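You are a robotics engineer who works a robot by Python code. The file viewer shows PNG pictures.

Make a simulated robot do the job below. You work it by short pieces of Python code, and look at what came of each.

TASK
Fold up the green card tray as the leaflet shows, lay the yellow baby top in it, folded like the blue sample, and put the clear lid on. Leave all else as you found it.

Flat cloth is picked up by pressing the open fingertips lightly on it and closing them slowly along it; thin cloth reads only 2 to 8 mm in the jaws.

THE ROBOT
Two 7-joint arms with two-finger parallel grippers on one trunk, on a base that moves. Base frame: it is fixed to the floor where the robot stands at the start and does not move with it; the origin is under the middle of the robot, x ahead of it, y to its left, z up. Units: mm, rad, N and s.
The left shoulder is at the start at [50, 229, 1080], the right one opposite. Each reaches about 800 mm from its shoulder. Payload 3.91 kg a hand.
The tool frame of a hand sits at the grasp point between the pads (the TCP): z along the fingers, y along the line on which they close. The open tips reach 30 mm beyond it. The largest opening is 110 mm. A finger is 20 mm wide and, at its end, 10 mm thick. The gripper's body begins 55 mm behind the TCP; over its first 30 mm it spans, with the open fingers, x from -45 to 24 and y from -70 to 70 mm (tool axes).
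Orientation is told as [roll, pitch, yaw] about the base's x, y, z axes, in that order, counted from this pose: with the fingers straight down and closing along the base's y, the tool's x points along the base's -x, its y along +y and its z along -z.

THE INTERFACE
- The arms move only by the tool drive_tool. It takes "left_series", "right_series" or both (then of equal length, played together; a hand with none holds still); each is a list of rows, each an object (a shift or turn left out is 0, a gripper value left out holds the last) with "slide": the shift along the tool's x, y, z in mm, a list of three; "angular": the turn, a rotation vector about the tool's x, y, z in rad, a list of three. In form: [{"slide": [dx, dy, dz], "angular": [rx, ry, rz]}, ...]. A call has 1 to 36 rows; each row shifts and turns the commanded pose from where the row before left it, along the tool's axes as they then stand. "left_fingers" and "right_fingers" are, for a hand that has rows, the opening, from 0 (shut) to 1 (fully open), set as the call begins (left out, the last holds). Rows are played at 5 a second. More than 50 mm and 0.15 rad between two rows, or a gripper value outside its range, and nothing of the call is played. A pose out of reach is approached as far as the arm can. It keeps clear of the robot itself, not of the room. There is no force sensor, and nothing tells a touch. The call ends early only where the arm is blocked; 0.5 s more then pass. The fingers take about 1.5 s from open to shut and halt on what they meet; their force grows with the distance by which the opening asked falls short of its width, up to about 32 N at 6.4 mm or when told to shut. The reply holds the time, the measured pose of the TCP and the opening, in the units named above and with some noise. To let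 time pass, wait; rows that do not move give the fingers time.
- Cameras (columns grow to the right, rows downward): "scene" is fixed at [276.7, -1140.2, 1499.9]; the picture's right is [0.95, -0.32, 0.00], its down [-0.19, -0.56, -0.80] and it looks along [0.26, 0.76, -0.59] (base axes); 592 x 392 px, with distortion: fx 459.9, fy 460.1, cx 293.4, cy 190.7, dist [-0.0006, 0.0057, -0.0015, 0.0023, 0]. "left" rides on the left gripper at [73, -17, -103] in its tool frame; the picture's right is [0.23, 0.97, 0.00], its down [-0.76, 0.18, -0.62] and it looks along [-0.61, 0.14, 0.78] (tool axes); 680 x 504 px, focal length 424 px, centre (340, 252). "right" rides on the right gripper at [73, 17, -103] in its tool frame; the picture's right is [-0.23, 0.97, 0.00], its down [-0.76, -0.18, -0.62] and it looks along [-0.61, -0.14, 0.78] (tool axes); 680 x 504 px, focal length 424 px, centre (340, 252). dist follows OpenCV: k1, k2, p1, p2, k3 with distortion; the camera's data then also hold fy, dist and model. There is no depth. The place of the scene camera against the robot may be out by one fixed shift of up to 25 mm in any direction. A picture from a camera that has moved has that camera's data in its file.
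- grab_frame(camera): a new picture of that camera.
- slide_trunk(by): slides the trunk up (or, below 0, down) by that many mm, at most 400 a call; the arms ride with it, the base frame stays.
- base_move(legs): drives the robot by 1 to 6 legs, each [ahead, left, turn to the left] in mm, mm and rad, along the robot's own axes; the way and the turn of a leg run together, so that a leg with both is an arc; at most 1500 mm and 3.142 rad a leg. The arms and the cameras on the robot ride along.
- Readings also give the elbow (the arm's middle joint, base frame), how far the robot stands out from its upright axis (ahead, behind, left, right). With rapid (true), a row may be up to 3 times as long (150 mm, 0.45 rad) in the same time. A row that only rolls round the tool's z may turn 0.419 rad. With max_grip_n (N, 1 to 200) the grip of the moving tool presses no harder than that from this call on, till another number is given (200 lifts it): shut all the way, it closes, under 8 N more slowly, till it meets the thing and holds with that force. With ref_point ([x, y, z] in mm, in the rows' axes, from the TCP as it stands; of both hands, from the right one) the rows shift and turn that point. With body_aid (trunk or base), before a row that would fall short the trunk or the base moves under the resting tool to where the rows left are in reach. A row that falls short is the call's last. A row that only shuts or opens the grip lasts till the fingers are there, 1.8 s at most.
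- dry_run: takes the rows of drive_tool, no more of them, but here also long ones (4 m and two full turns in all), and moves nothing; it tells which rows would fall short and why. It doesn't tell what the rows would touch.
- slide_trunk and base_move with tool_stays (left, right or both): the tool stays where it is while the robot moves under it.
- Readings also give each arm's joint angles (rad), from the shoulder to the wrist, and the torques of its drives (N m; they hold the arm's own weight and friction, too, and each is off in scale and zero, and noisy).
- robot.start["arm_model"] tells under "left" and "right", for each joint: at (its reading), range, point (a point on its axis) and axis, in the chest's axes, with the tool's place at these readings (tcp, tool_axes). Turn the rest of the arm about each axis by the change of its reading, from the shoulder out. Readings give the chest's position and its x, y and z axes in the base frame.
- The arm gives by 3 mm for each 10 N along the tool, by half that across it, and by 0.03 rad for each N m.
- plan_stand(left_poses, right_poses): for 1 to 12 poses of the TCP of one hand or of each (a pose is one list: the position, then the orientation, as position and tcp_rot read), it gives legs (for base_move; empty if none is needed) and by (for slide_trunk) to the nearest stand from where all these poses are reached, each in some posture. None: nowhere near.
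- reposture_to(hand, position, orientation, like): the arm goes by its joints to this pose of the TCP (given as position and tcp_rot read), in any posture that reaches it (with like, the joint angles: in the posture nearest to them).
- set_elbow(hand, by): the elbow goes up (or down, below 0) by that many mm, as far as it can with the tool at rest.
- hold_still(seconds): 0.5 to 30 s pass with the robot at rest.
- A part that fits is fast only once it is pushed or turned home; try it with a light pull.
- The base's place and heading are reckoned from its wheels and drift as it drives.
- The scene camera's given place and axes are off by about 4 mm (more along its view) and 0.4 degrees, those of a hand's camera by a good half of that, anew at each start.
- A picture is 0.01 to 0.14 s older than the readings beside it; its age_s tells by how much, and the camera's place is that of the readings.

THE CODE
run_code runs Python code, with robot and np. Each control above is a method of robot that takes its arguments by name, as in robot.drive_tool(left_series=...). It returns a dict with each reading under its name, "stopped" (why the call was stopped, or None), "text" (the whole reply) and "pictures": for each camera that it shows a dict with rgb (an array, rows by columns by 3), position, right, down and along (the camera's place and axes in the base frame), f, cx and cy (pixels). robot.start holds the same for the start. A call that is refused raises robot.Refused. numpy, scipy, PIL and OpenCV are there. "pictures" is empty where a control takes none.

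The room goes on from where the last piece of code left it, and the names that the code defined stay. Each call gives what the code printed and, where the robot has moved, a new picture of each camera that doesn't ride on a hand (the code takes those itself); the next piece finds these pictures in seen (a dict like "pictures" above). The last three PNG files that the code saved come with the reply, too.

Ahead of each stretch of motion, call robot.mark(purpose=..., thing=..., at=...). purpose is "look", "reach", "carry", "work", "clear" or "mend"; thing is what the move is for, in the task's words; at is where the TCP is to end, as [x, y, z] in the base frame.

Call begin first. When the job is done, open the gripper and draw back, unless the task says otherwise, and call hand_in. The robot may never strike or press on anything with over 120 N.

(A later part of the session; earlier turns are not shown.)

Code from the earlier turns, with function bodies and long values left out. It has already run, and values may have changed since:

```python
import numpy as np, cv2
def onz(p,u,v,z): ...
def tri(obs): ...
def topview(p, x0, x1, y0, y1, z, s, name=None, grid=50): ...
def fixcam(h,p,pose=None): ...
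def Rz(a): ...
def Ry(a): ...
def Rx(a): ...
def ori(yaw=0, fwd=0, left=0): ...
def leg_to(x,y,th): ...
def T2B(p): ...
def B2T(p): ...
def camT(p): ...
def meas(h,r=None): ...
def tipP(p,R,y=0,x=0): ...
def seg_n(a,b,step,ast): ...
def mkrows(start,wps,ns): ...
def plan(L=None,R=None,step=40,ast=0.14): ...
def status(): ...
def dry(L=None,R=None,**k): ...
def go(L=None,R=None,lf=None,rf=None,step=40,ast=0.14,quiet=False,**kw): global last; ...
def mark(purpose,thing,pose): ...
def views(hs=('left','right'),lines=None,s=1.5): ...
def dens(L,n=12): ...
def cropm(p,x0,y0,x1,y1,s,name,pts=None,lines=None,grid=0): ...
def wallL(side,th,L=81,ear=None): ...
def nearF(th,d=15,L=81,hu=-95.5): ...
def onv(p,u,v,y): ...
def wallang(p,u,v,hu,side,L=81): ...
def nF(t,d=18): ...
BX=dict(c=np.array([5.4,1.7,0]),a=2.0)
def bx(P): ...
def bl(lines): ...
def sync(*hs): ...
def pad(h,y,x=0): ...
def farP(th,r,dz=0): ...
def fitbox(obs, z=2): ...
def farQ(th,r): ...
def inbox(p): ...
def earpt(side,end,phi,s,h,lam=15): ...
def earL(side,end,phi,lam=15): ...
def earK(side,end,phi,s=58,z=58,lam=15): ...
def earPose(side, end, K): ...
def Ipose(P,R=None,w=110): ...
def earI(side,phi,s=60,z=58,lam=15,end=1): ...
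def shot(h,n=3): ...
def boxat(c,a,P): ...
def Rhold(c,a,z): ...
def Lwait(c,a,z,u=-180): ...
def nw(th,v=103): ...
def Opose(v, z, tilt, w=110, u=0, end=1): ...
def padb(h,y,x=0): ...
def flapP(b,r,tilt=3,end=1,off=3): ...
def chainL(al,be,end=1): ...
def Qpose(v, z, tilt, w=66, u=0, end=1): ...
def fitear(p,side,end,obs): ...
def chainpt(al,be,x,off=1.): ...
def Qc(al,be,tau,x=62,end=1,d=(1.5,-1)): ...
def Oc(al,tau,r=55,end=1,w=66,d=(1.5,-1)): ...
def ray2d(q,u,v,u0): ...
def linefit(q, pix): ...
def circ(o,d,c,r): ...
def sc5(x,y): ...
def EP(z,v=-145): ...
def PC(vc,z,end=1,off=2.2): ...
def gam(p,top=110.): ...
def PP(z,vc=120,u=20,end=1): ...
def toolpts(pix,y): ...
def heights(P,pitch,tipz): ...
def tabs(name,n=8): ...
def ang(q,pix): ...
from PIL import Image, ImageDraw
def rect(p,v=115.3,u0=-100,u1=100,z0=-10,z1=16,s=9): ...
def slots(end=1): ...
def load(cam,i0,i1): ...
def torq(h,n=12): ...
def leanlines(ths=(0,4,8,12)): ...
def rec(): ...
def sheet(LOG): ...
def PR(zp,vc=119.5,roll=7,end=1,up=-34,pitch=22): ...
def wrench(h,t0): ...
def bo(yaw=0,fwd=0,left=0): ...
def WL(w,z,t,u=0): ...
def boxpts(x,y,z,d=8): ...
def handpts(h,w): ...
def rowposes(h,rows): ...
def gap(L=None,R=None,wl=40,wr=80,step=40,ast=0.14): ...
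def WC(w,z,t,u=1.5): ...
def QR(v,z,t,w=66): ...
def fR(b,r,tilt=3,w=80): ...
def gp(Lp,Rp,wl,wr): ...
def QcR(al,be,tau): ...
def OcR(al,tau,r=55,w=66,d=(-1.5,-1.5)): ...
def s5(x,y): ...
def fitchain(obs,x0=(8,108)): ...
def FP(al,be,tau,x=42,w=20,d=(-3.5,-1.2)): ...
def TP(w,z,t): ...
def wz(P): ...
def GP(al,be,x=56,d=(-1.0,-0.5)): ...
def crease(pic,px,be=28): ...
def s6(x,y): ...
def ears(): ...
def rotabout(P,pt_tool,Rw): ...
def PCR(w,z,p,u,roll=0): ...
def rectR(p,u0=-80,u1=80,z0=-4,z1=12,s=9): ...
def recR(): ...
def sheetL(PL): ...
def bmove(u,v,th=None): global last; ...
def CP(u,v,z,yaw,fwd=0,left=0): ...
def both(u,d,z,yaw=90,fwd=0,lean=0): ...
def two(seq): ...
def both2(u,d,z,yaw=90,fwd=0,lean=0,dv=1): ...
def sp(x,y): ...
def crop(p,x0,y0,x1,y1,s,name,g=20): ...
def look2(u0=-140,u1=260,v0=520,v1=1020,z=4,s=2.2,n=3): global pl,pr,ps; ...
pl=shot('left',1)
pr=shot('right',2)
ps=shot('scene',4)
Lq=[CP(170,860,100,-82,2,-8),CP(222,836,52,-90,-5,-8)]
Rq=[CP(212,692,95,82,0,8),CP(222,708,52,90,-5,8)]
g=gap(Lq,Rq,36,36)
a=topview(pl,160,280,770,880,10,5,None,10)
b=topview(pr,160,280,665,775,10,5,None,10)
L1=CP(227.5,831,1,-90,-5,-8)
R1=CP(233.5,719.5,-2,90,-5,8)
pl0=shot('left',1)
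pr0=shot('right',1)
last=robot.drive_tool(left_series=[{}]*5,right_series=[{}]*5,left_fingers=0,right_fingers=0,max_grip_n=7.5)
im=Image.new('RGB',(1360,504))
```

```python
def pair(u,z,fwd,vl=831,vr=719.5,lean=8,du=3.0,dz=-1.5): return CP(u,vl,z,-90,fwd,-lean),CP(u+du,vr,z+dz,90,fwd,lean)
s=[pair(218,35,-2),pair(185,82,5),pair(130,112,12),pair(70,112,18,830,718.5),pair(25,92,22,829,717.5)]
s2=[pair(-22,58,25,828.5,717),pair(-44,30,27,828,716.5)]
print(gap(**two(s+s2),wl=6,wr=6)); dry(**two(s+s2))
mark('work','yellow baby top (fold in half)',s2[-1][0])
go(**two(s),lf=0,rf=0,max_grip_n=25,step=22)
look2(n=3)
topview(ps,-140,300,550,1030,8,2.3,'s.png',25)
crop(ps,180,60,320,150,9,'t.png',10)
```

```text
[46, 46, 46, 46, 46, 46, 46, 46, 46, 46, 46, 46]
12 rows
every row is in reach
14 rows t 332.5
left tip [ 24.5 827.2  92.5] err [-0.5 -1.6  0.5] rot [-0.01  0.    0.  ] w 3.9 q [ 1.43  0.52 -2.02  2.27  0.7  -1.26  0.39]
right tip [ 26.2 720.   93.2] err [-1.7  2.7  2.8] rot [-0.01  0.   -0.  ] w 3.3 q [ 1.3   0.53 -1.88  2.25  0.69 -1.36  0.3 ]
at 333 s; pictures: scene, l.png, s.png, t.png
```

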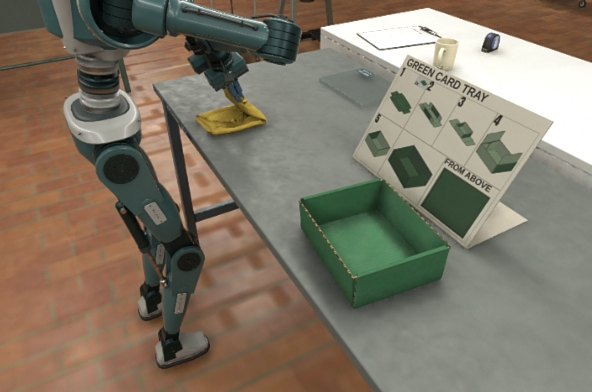

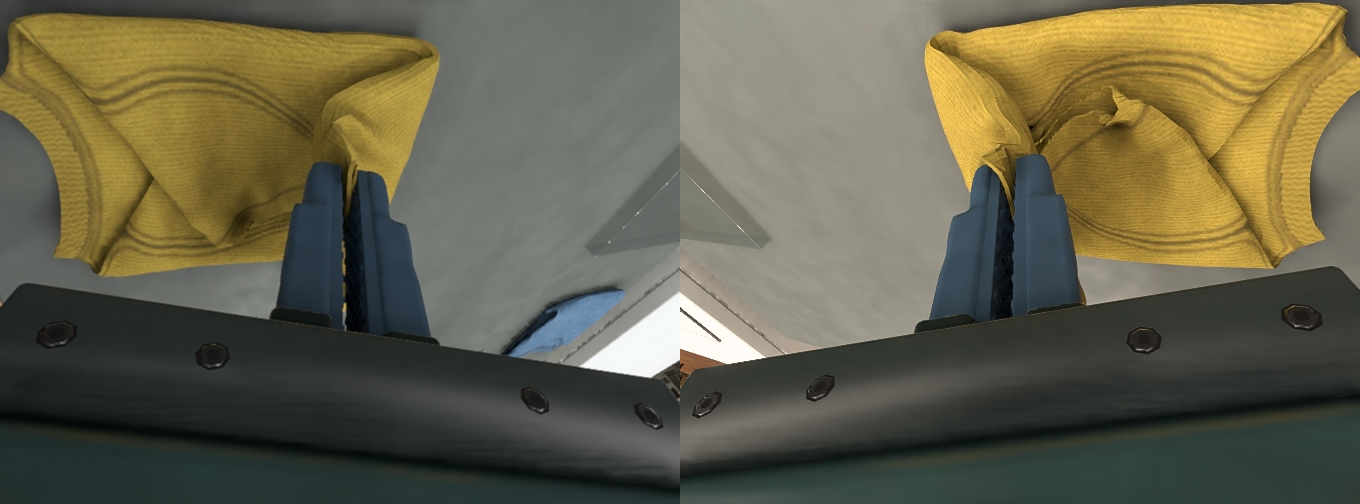

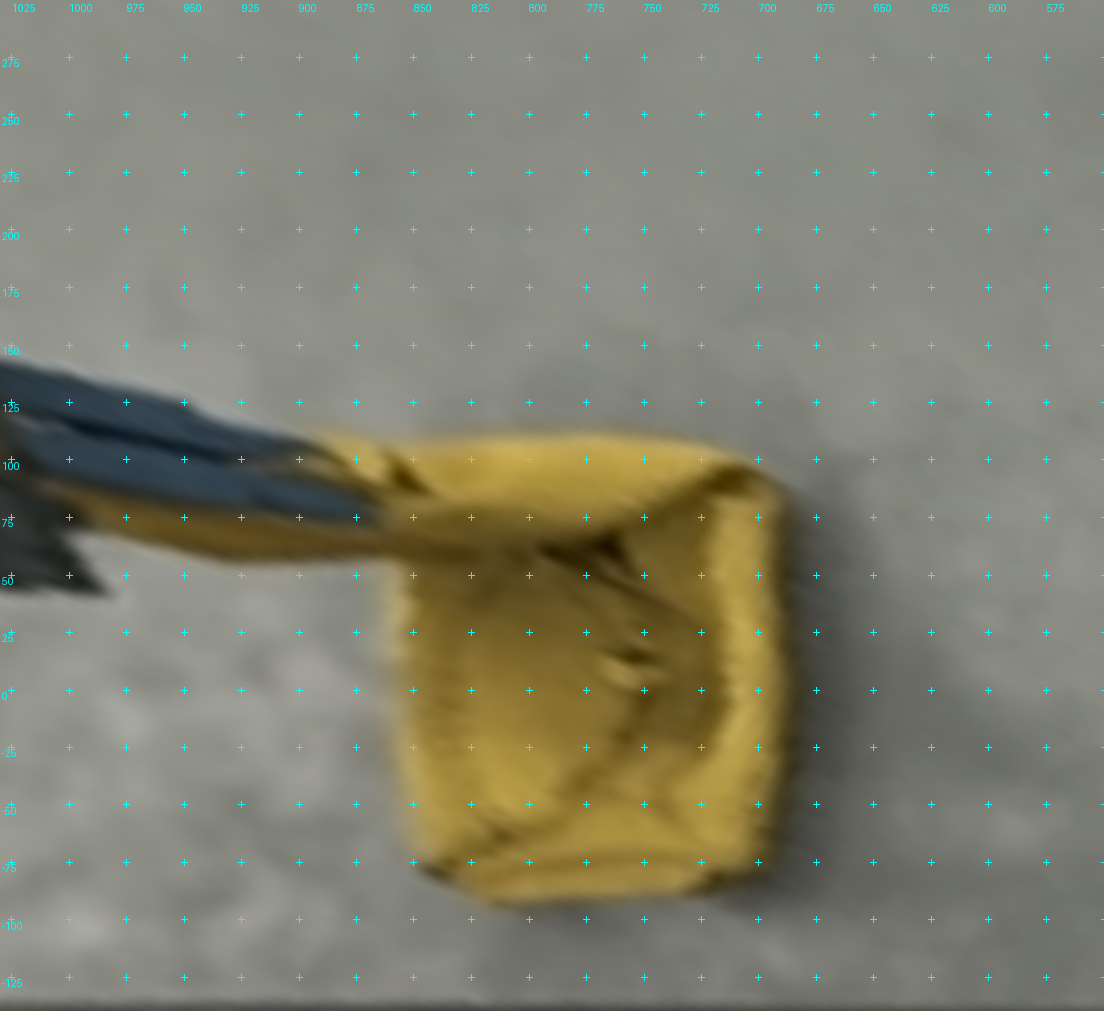

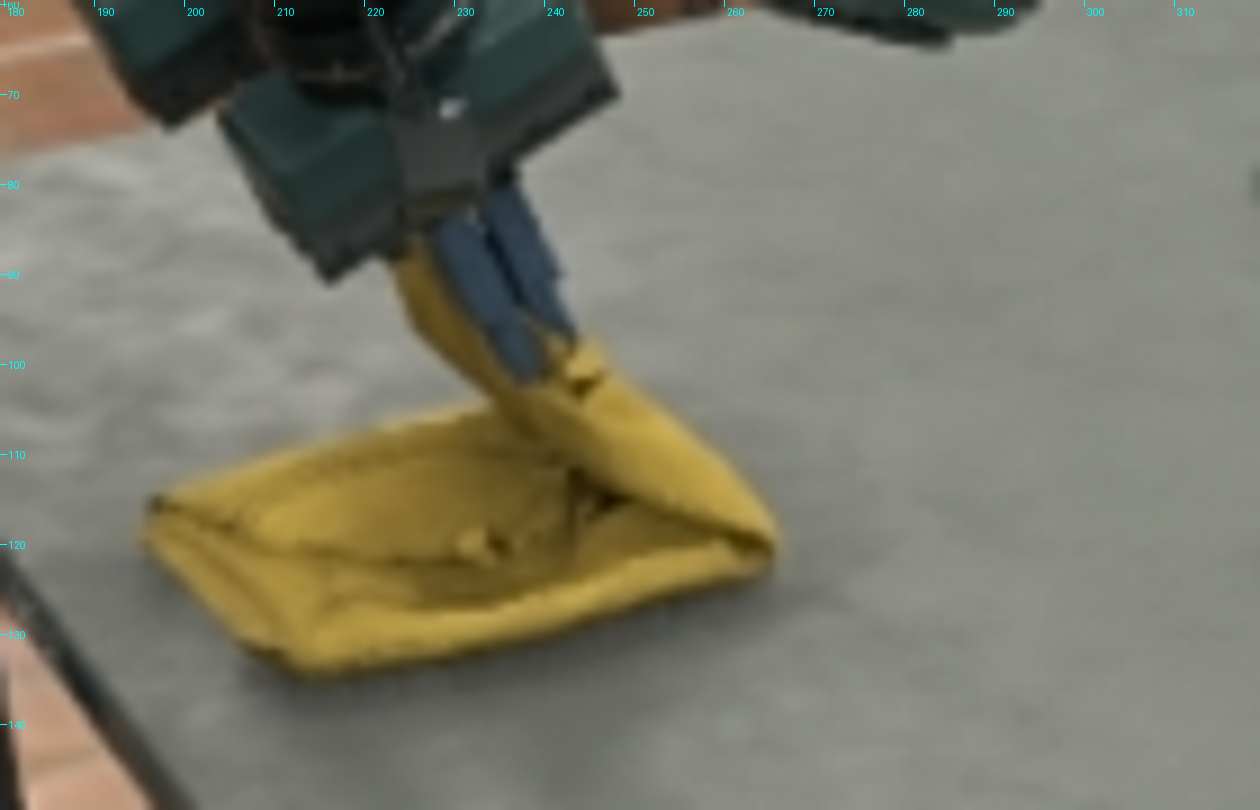

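```python
a=topview(pl,-120,130,660,880,9,3,None,10); b=topview(pr,-120,130,660,880,9,3,None,10)
im=Image.new('RGB',(a.width*2,a.height)); im.paste(a,(0,0)); im.paste(b,(a.width,0)); im.save('t.png')
for nm,o in dict(shL=[(pl,12,20),(pr,1275-680,266)],shR=[(pl,103,274),(pr,1345-680,10)],colR=[(pl,56,257),(pr,1360-680,65)],colL=[(pl,0,75),(pr,1324-680,238)]).items():
    X,r=tri(o); print(nm,X.round(0),np.round(r,1))
print(onz(pl,436,48,10),onz(pr,930-680,42,10))
```

```text
shL [-77. 842.  10.] [0.3 0.3]
shR [-72. 703.  14.] [1.7 1.7]
colR [-86. 723.  14.] [3. 3.]
colL [-91. 819.   7.] [3.9 3.9]
[100.74 846.79  10.  ] [ 97.84 699.77  10.  ]
at 333 s; pictures: t.png
```

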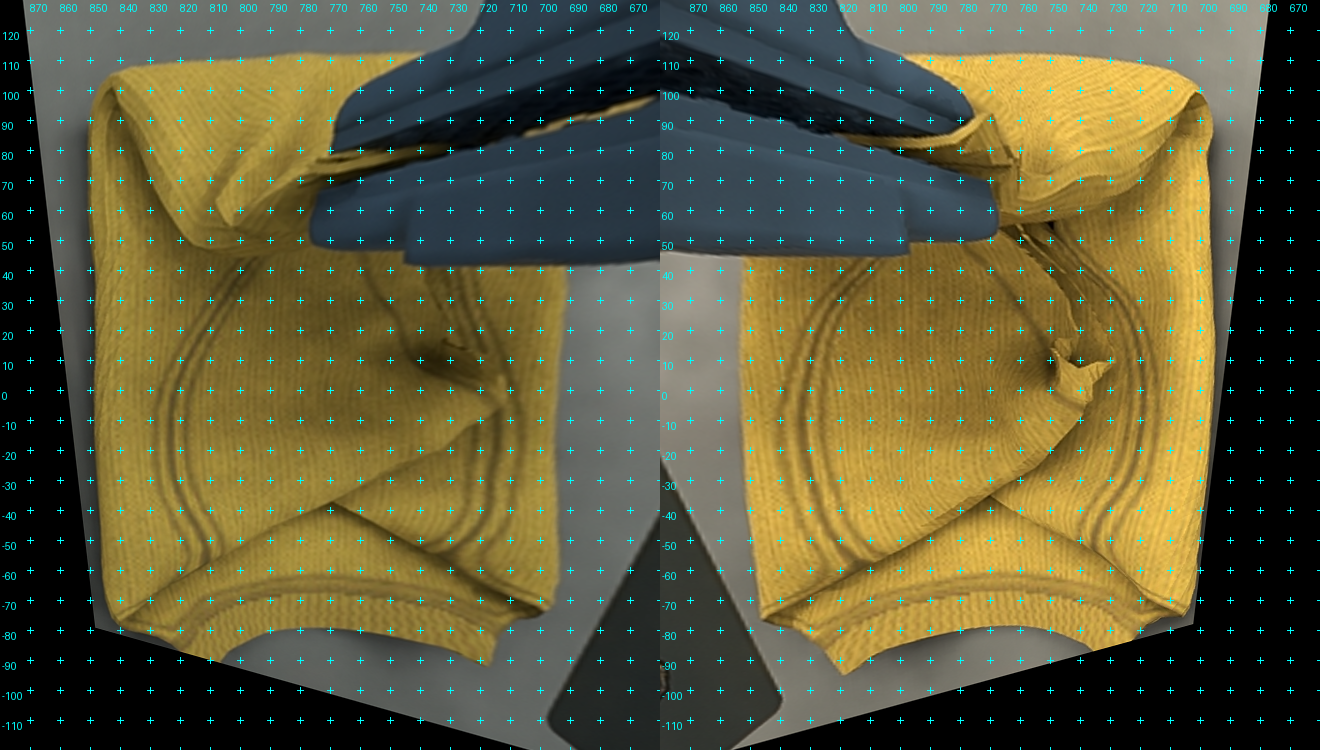

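```python
s2=[pair(-22,56,25,830,717,du=4),pair(-45,25,27,831,717,du=4)]
go(**two(s2),step=18)
look2(n=3)
a=topview(pl,-120,130,660,880,12,3,None,10); b=topview(pr,-120,130,660,880,12,3,None,10)
im=Image.new('RGB',(a.width*2,a.height)); im.paste(a,(0,0)); im.paste(b,(a.width,0)); im.save('t.png')
topview(ps,-140,300,550,1030,8,2.3,'s.png',25)
```

```text
7 rows t 334.4
left tip [-47.  830.5  27. ] err [-1.9 -0.5  2. ] rot [0. 0. 0.] w 3.9 q [ 1.18  0.42 -2.2   2.3   0.27 -1.45  0.61]
right tip [-45.2 715.   24.1] err [-4.1 -2.   0.6] rot [ 0.  0. -0.] w 3.3 q [ 1.07  0.46 -2.1   2.28  0.24 -1.48  0.51]
at 334 s; pictures: scene, l.png, t.png, s.png
```

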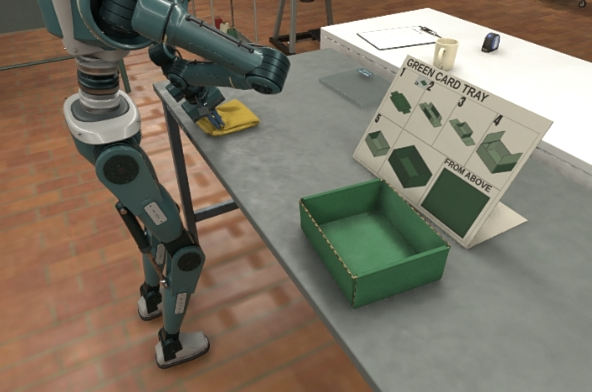

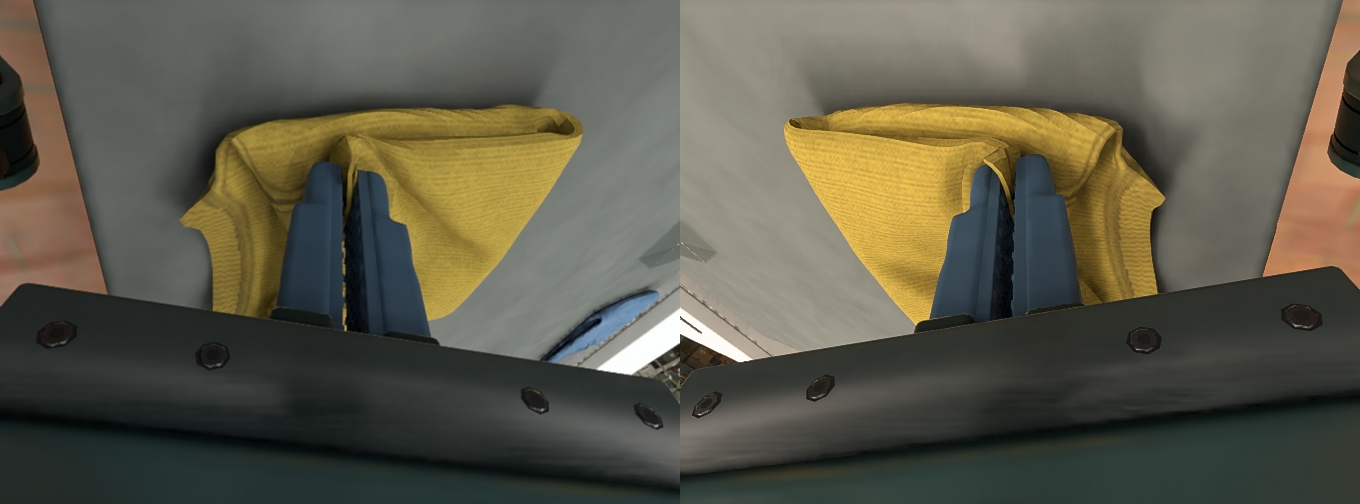

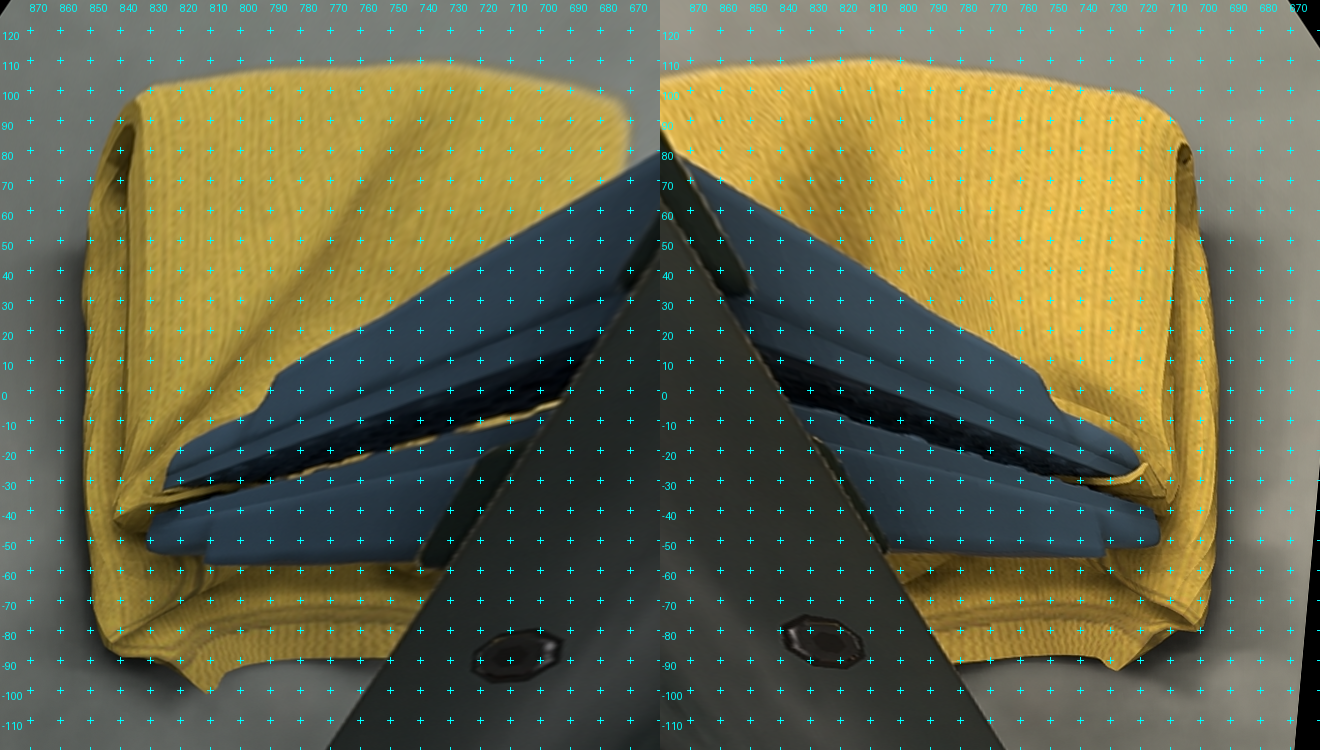

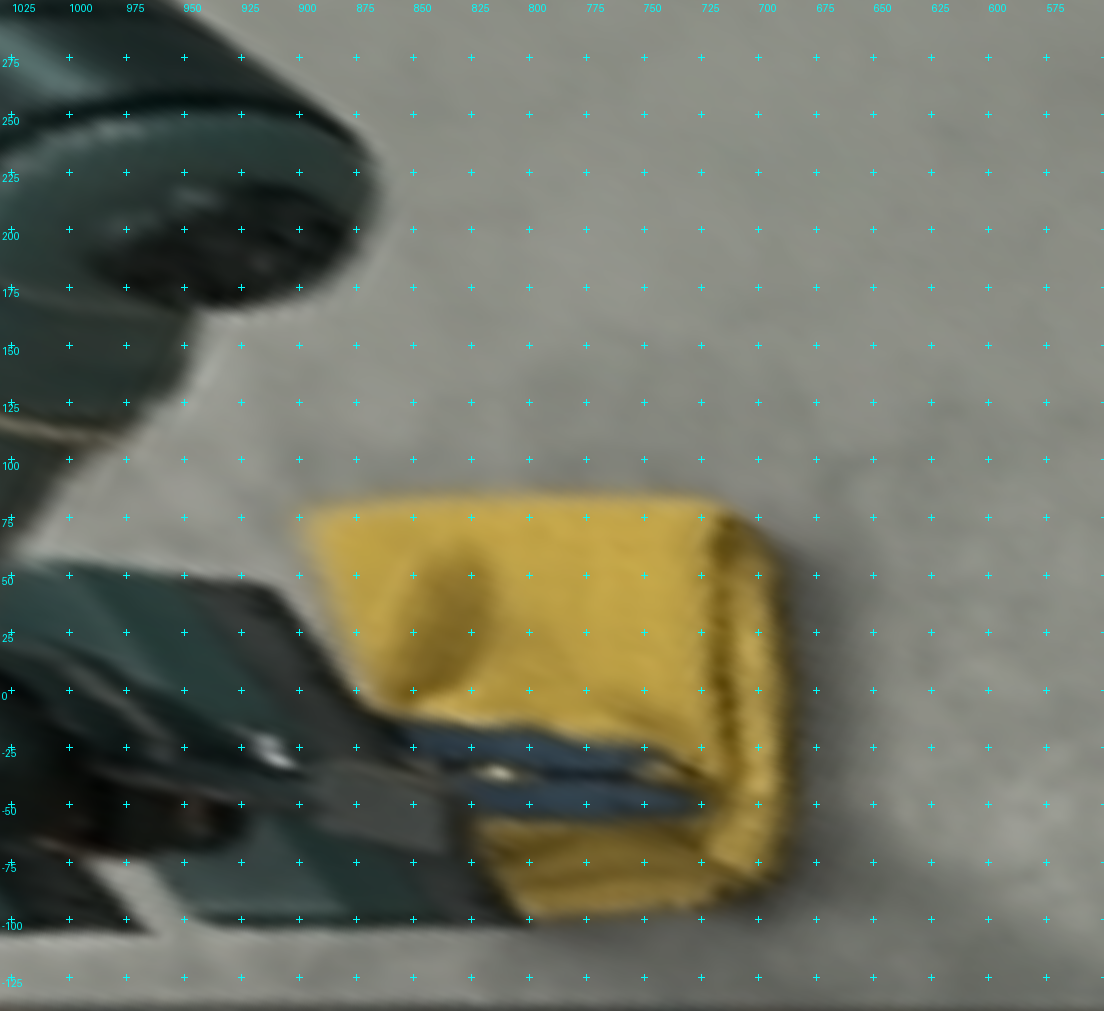

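```python
s=[pair(-54,32,27,831,717,du=4),pair(-68,48,22,831,717,du=4),pair(-70,72,14,831,717,du=4)]
print(gap(**two(s),wl=42,wr=42)); dry(**two(s))
mark('clear','yellow baby top',s[-1][0])
last=robot.drive_tool(left_series=[{}],right_series=[{}],left_fingers=22/110,right_fingers=22/110)
go(**two(s),lf=42,rf=42,step=15)
look2(n=3)
a=topview(pl,-120,130,660,880,14,3,None,10); b=topview(pr,-120,130,660,880,14,3,None,10)
im=Image.new('RGB',(a.width*2,a.height)); im.paste(a,(0,0)); im.paste(b,(a.width,0)); im.save('t.png')
crop(ps,170,70,310,160,9,'s.png',10)
```

```text
[48, 48, 48]
3 rows
every row is in reach
5 rows t 336.4
left tip [-71.8 830.4  73. ] err [-1.7 -0.6  1. ] rot [-0.  0. -0.] w 41.8 q [ 1.3   0.48 -2.06  2.42  0.65 -1.37  0.53]
right tip [-70.2 716.2  72.4] err [-4.  -0.7  2. ] rot [-0.    0.01 -0.  ] w 42.1 q [ 1.16  0.51 -1.93  2.4   0.64 -1.46  0.43]
at 336 s; pictures: scene, l.png, t.png, s.png
```

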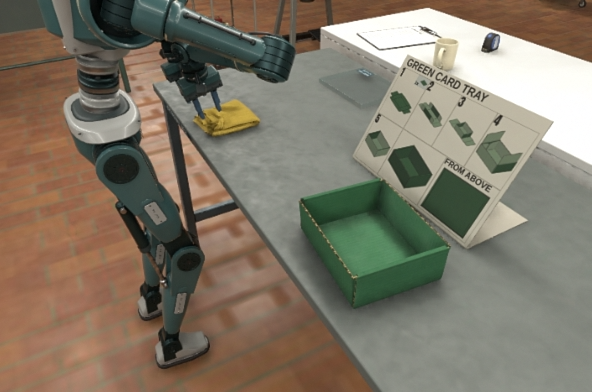

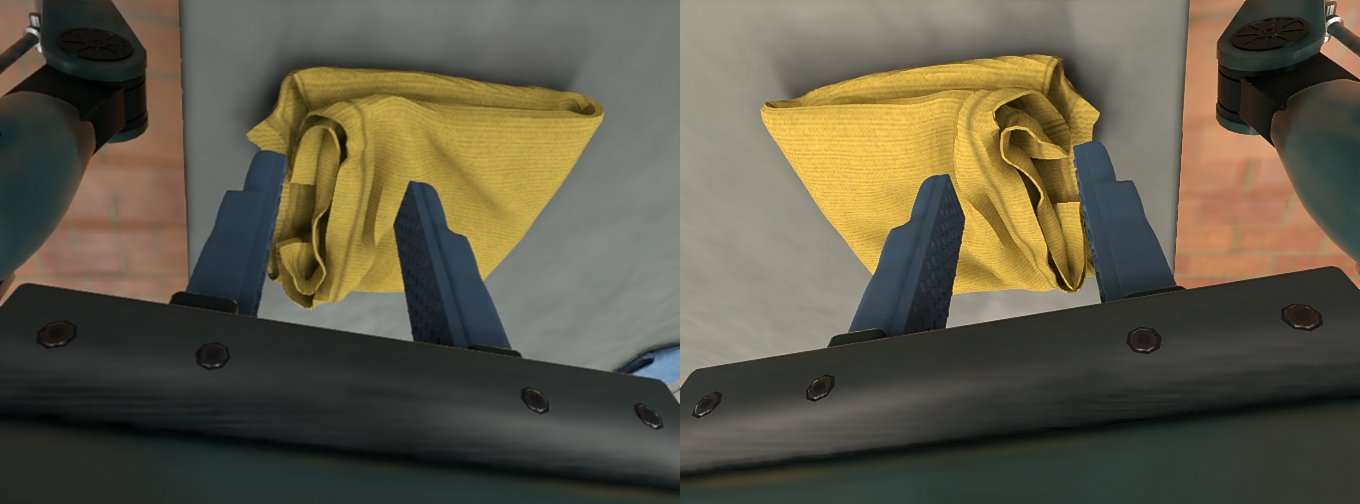

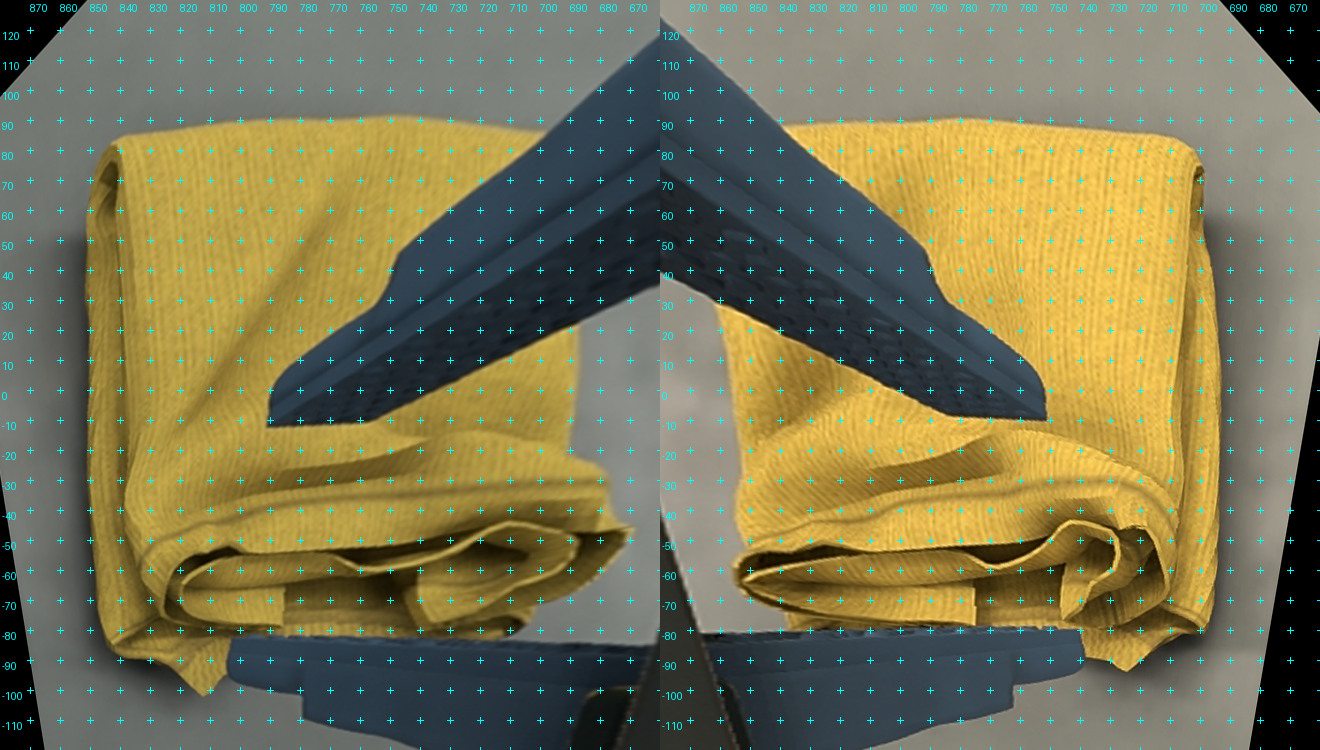

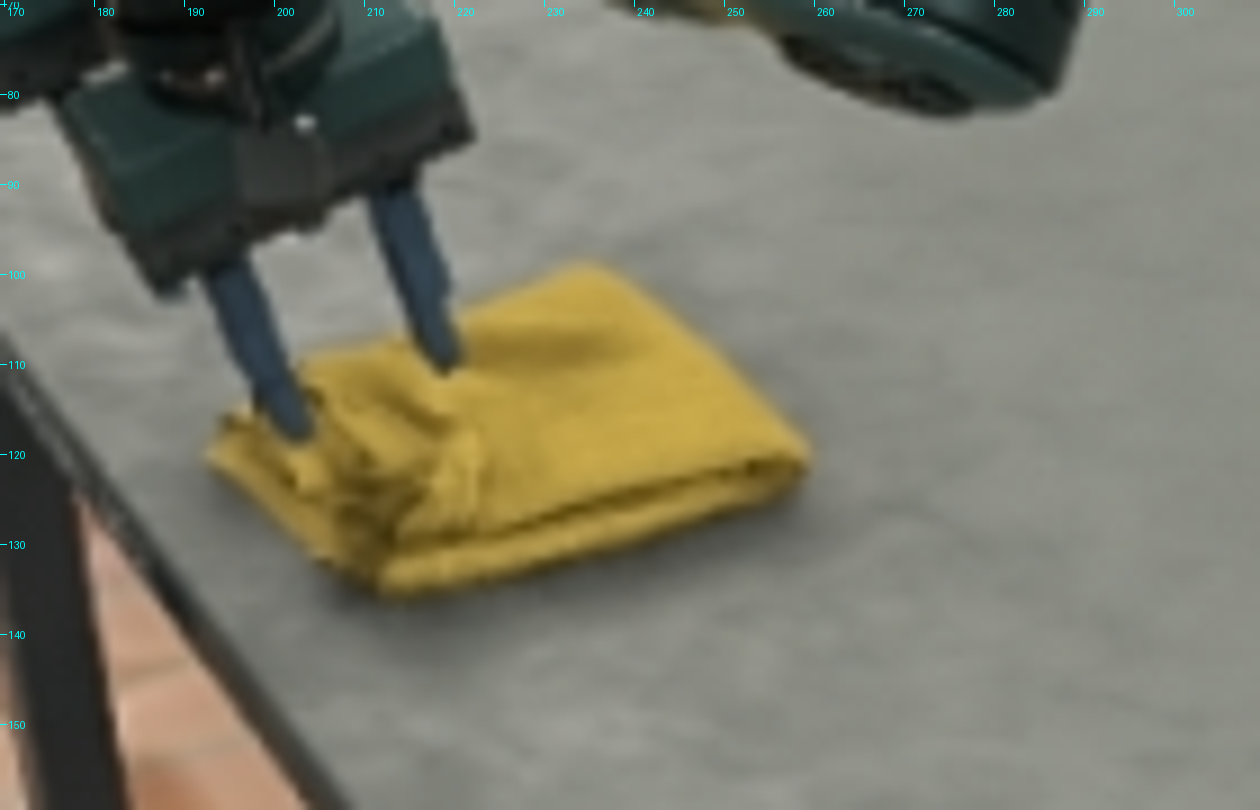

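```python
im=Image.new('RGB',(1200,900)); im.paste(crop(pl,230,50,430,330,3,None),(0,0)); im.paste(crop(pr,250,40,450,320,3,None),(600,0)); im.save('r.png')
for nm,o in dict(flapL=[(pl,308,186),(pr,1058-680,203)],hemmid=[(pl,315,218),(pr,1042-680,185)],hemRtop=[(pl,325,276),(pr,1008-680,130)],hemLc=[(pl,312,117),(pr,1075-680,290)]).items():
    X,r=tri(o); print(nm,X.round(0),np.round(r,1))
print(BX)
ps=shot('scene',8); topview(ps,-120,200,-90,260,84,3,'t.png',25)
```

```text
flapL [-66. 780.   9.] [0.8 0.8]
hemmid [-61. 762.  15.] [0. 0.]
hemRtop [-52. 723.  25.] [3. 3.]
hemLc [-74. 832.  29.] [3.7 3.7]
{'c': array([30.53, 81.26,  0.  ]), 'a': np.float64(-5.653549908189686)}
at 336 s; pictures: r.png, t.png
```

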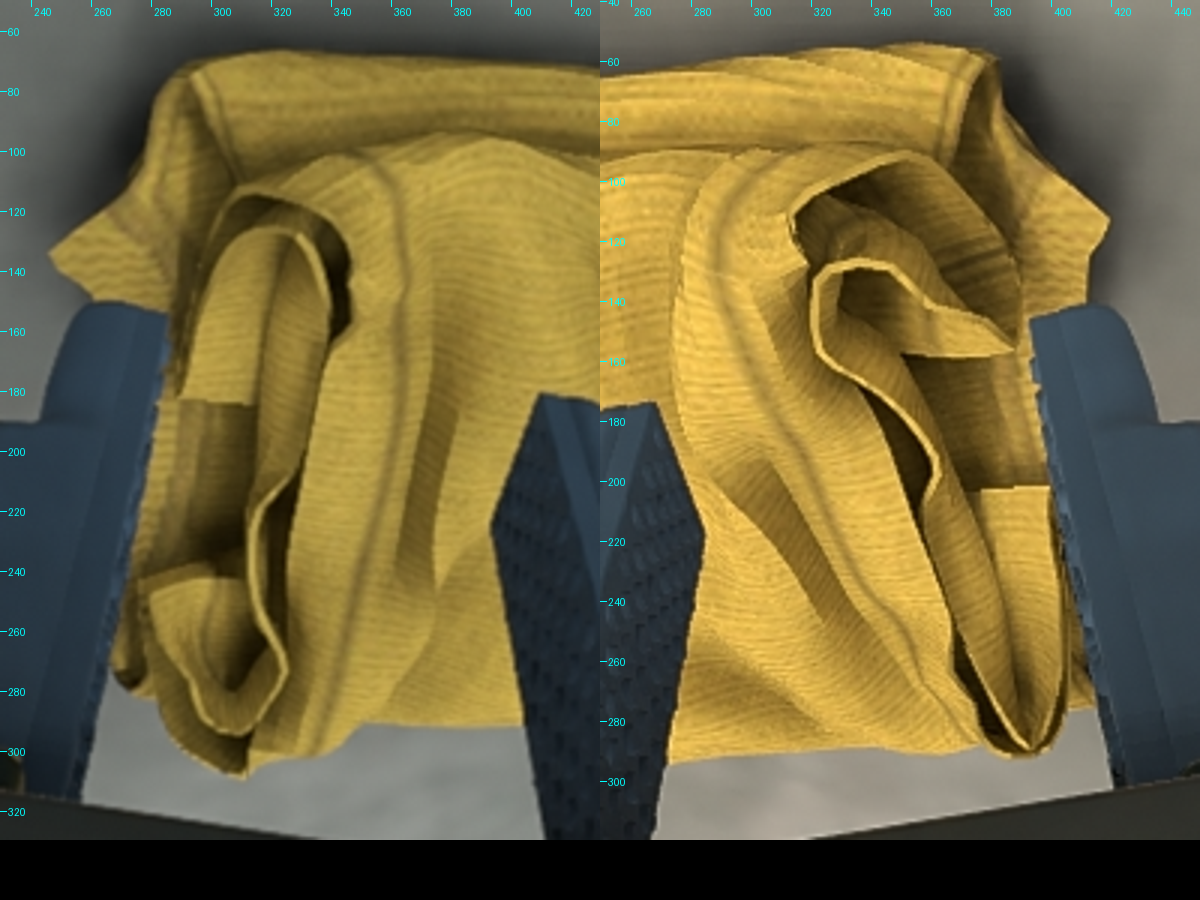

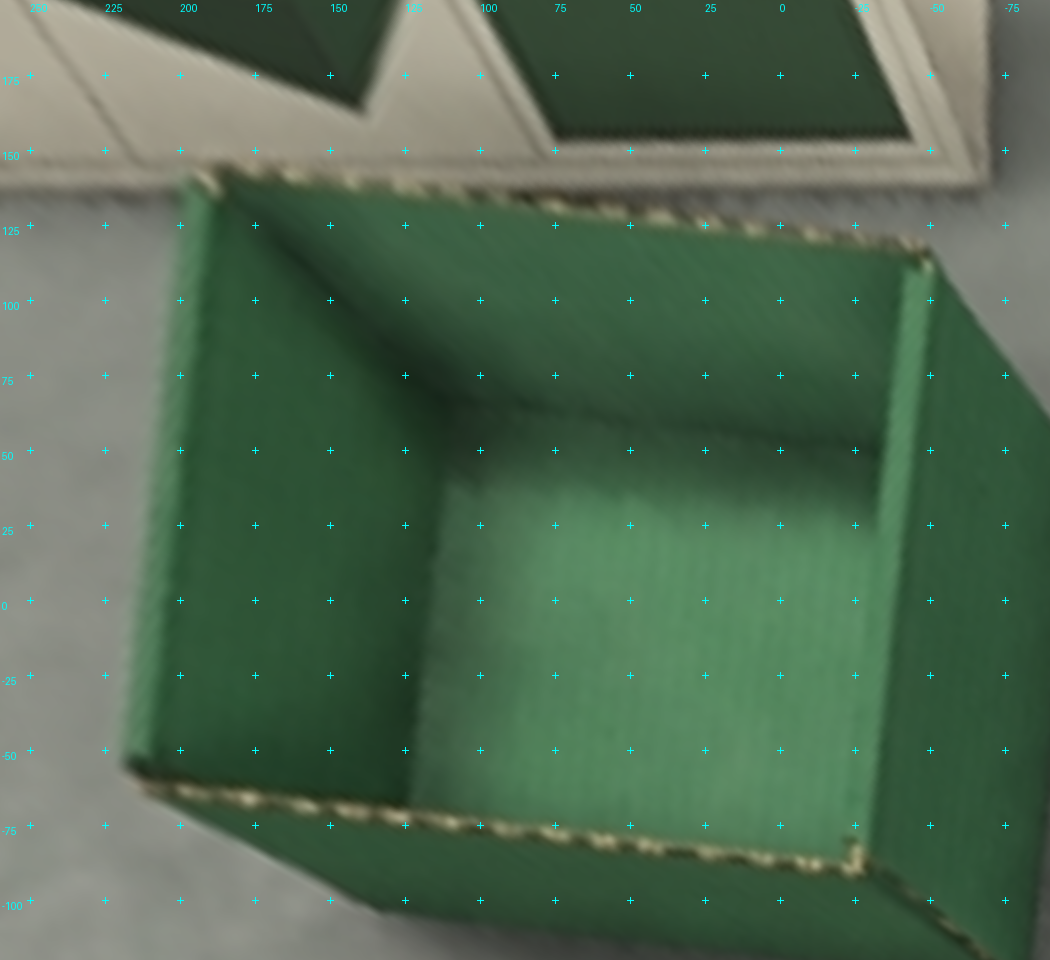

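```python
def pr2(u,z,fwd): return pair(u,z,fwd,832.5,715,du=5,dz=-2)
s=[pr2(-56,46,11),pr2(-59,36,10),pr2(-68,23,9),pr2(-68.5,3.5,9)]
print(gap(**two(s),wl=50,wr=50))
mark('reach','yellow baby top (open end of the folded top)',s[-1][0])
go(**two(s),lf=50,rf=50,step=14)
look2(n=2)
```

```text
[52, 52, 52, 52]
8 rows t 338.6
left tip [-69.7 832.    6.6] err [-1.1 -0.4  3.1] rot [-0.  0. -0.] w 49.5 q [ 1.19  0.5  -2.11  2.22  0.62 -1.19  0.43]
right tip [-66.3 715.1   7.2] err [-2.7  0.2  5.8] rot [-0.    0.01 -0.  ] w 50.2 q [ 1.08  0.51 -1.99  2.2   0.62 -1.27  0.34]
at 339 s; pictures: scene, l.png
```

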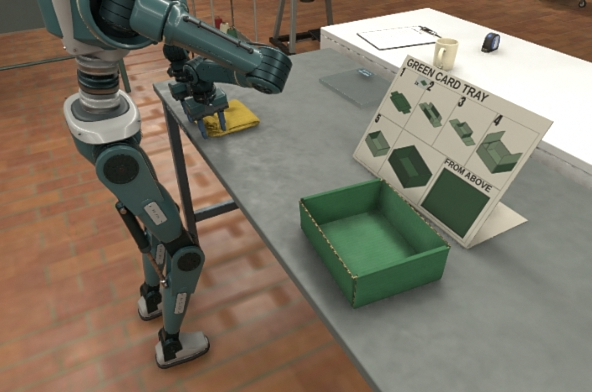

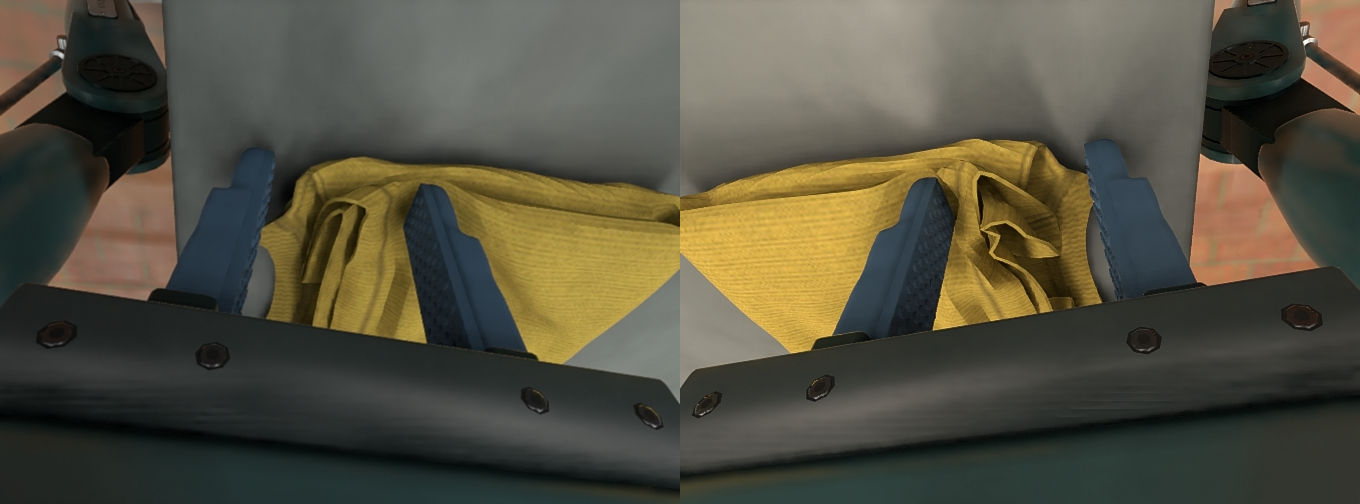

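```python
th=[9,9.3,9.7,10.2,10.8,11.5,12.3,13.2,14.2,15.4,16.8,18.3,20,20,20]
s=[pr2(-68.5,3.5+0.5*(t-9)/11,t) for t in th]
mark('work','yellow baby top (pinch all layers)',s[-1][0])
go(**two(s),lf=0,rf=0,max_grip_n=7.5)
look2(n=2)
crop(ps,170,70,310,160,9,'s.png',10)
```

```text
15 rows t 344.5
left tip [-71.6 832.9   5.7] err [-3.1  0.6  1.7] rot [-0. -0. -0.] w 10.2 q [ 1.12  0.46 -2.18  2.28  0.32 -1.36  0.56]
right tip [-66.4 714.8   7.5] err [-2.9 -0.4  5.5] rot [ 0.01 -0.    0.  ] w 10.2 q [ 1.01  0.49 -2.06  2.26  0.32 -1.4   0.45]
at 345 s; pictures: scene, l.png, s.png
```

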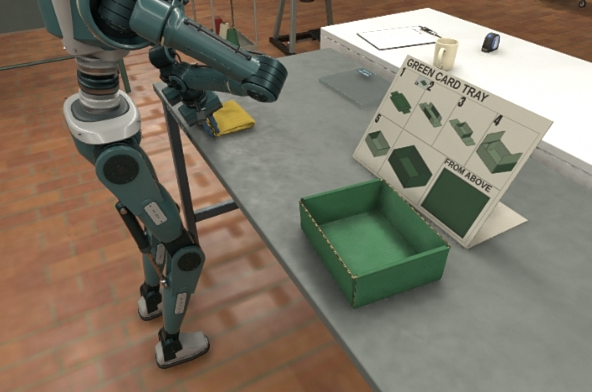

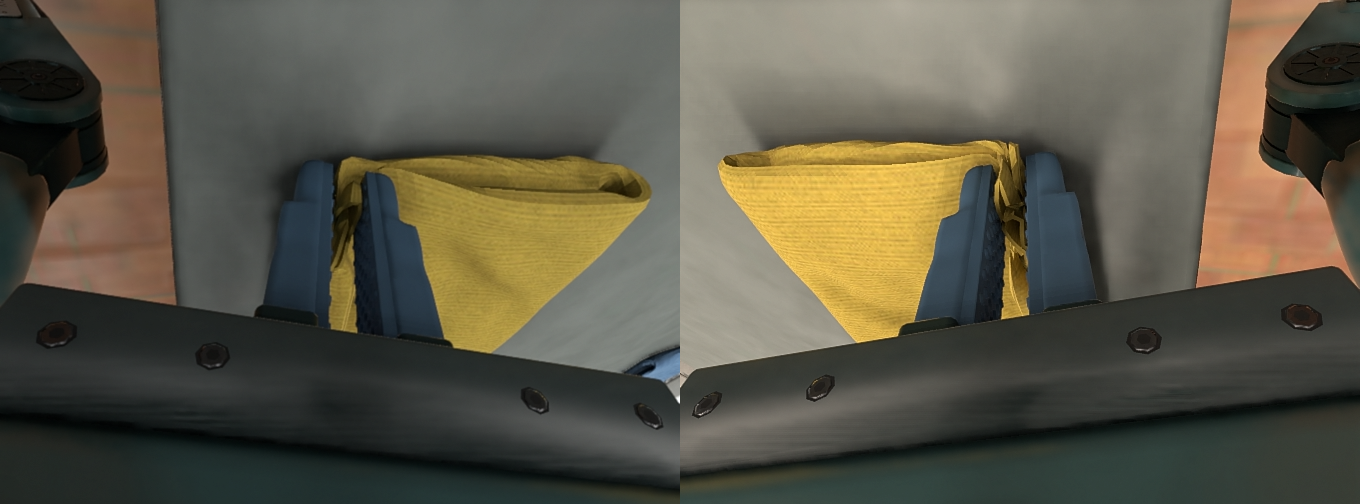

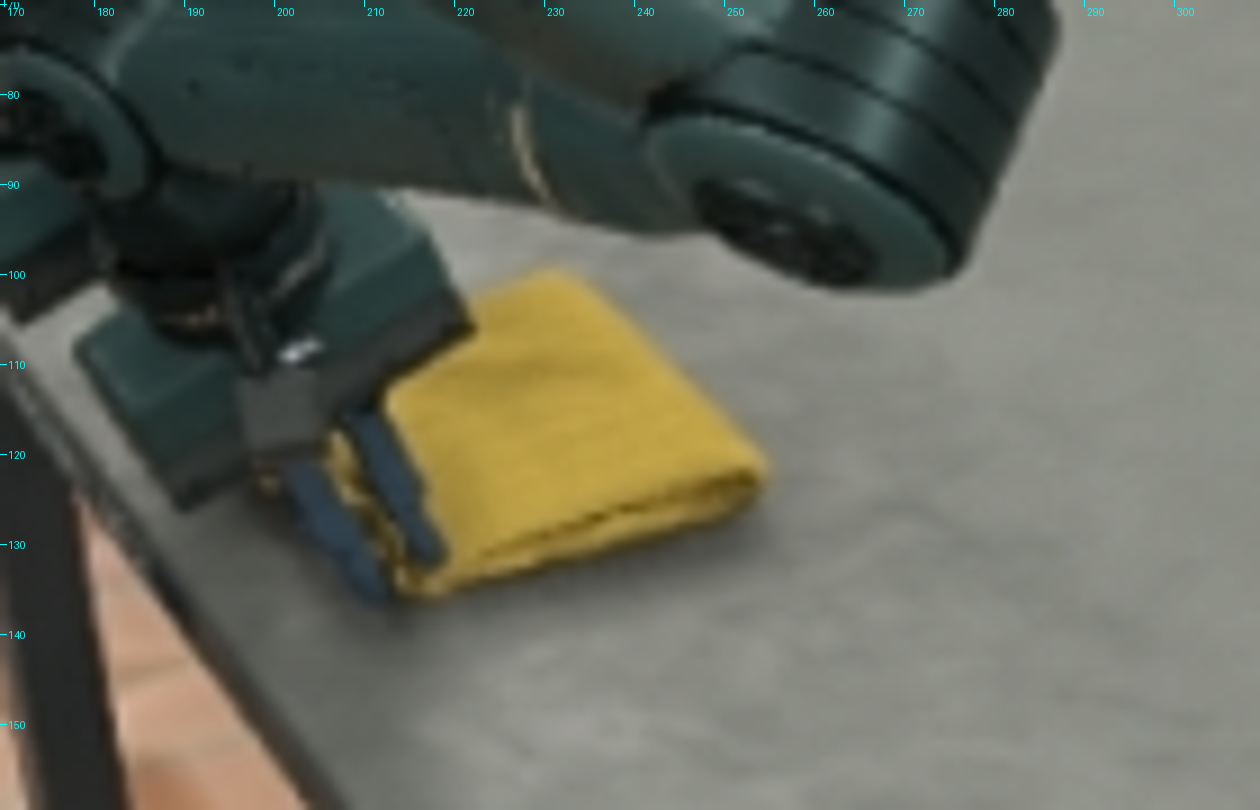

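```python
def pr3(u,z,fwd): return pair(u,z,fwd,832,715.5,du=4,dz=-1.5)
s=[pr3(-62,40,19),pr3(-30,105,14),pr3(10,175,8),pr3(22,245,3)]
print(gap(**two(s),wl=10,wr=10)); dry(**two(s))
robot.mark(purpose='carry',thing='yellow baby top (to the tray)',at=T2B([70,140,55]).round(1).tolist())
go(**two(s),lf=0,rf=0,max_grip_n=25,step=25)
look2(n=2)
crop(ps,170,0,330,150,7,'s.png',10)
print(last['text'])
```

```text
[51, 51, 51, 51, 51, 51, 51, 51]
8 rows
every row is in reach
12 rows t 348.7
left tip [ 20.4 833.8 244.2] err [-1.6  1.8 -0.8] rot [ 0.   -0.   -0.01] w 5.0 q [ 1.72  0.62 -1.63  2.2   1.63 -1.38  0.  ]
right tip [ 24.9 715.3 246.6] err [-1.1 -0.2  3.1] rot [0. 0. 0.] w 6.1 q [ 1.56  0.59 -1.46  2.18  1.56 -1.52  0.02]
t: 348.7
left_position: [533.8, 241.1, 1093.9]
left_tcp_rot: [0.054, -0.139, -1.414]
left_grip_width: 5.0
left_joint angles: [1.717, 0.621, -1.632, 2.204, 1.628, -1.381, 0.0]
left_joint torques: [11.45, 0.21, 6.22, -2.11, -0.05, 0.52, -0.11]
left_elbow: [448.7, 556.3, 1296.3]
right_position: [559.7, 116.8, 1096.3]
right_tcp_rot: [-0.052, -0.14, 1.749]
right_grip_width: 6.1
right_joint angles: [1.555, 0.588, -1.463, 2.178, 1.564, -1.522, 0.019]
right_joint torques: [10.16, 1.17, 4.03, 0.58, 0.04, 0.01, 0.0]
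right_elbow: [588.1, -209.0, 1258.3]
left joints allow a turn about the tool's z of: [2.967, -2.967]
right joints allow a turn about the tool's z of: [2.967, -2.967]
trunk travel left (down, up): [-479.0, 24.0]
robot x, y, heading: [207.4, 117.4, 0.173]
stands out: [395.0, 295.0, 452.0, 444.0]
chest position: [212.6, 117.4, 1259.7]
chest axes: [[0.9853, 0.1706, 0.0], [-0.1706, 0.9853, -0.0002], [0.0, 0.0002, 1.0]]
at 349 s; pictures: scene, l.png, s.png
```

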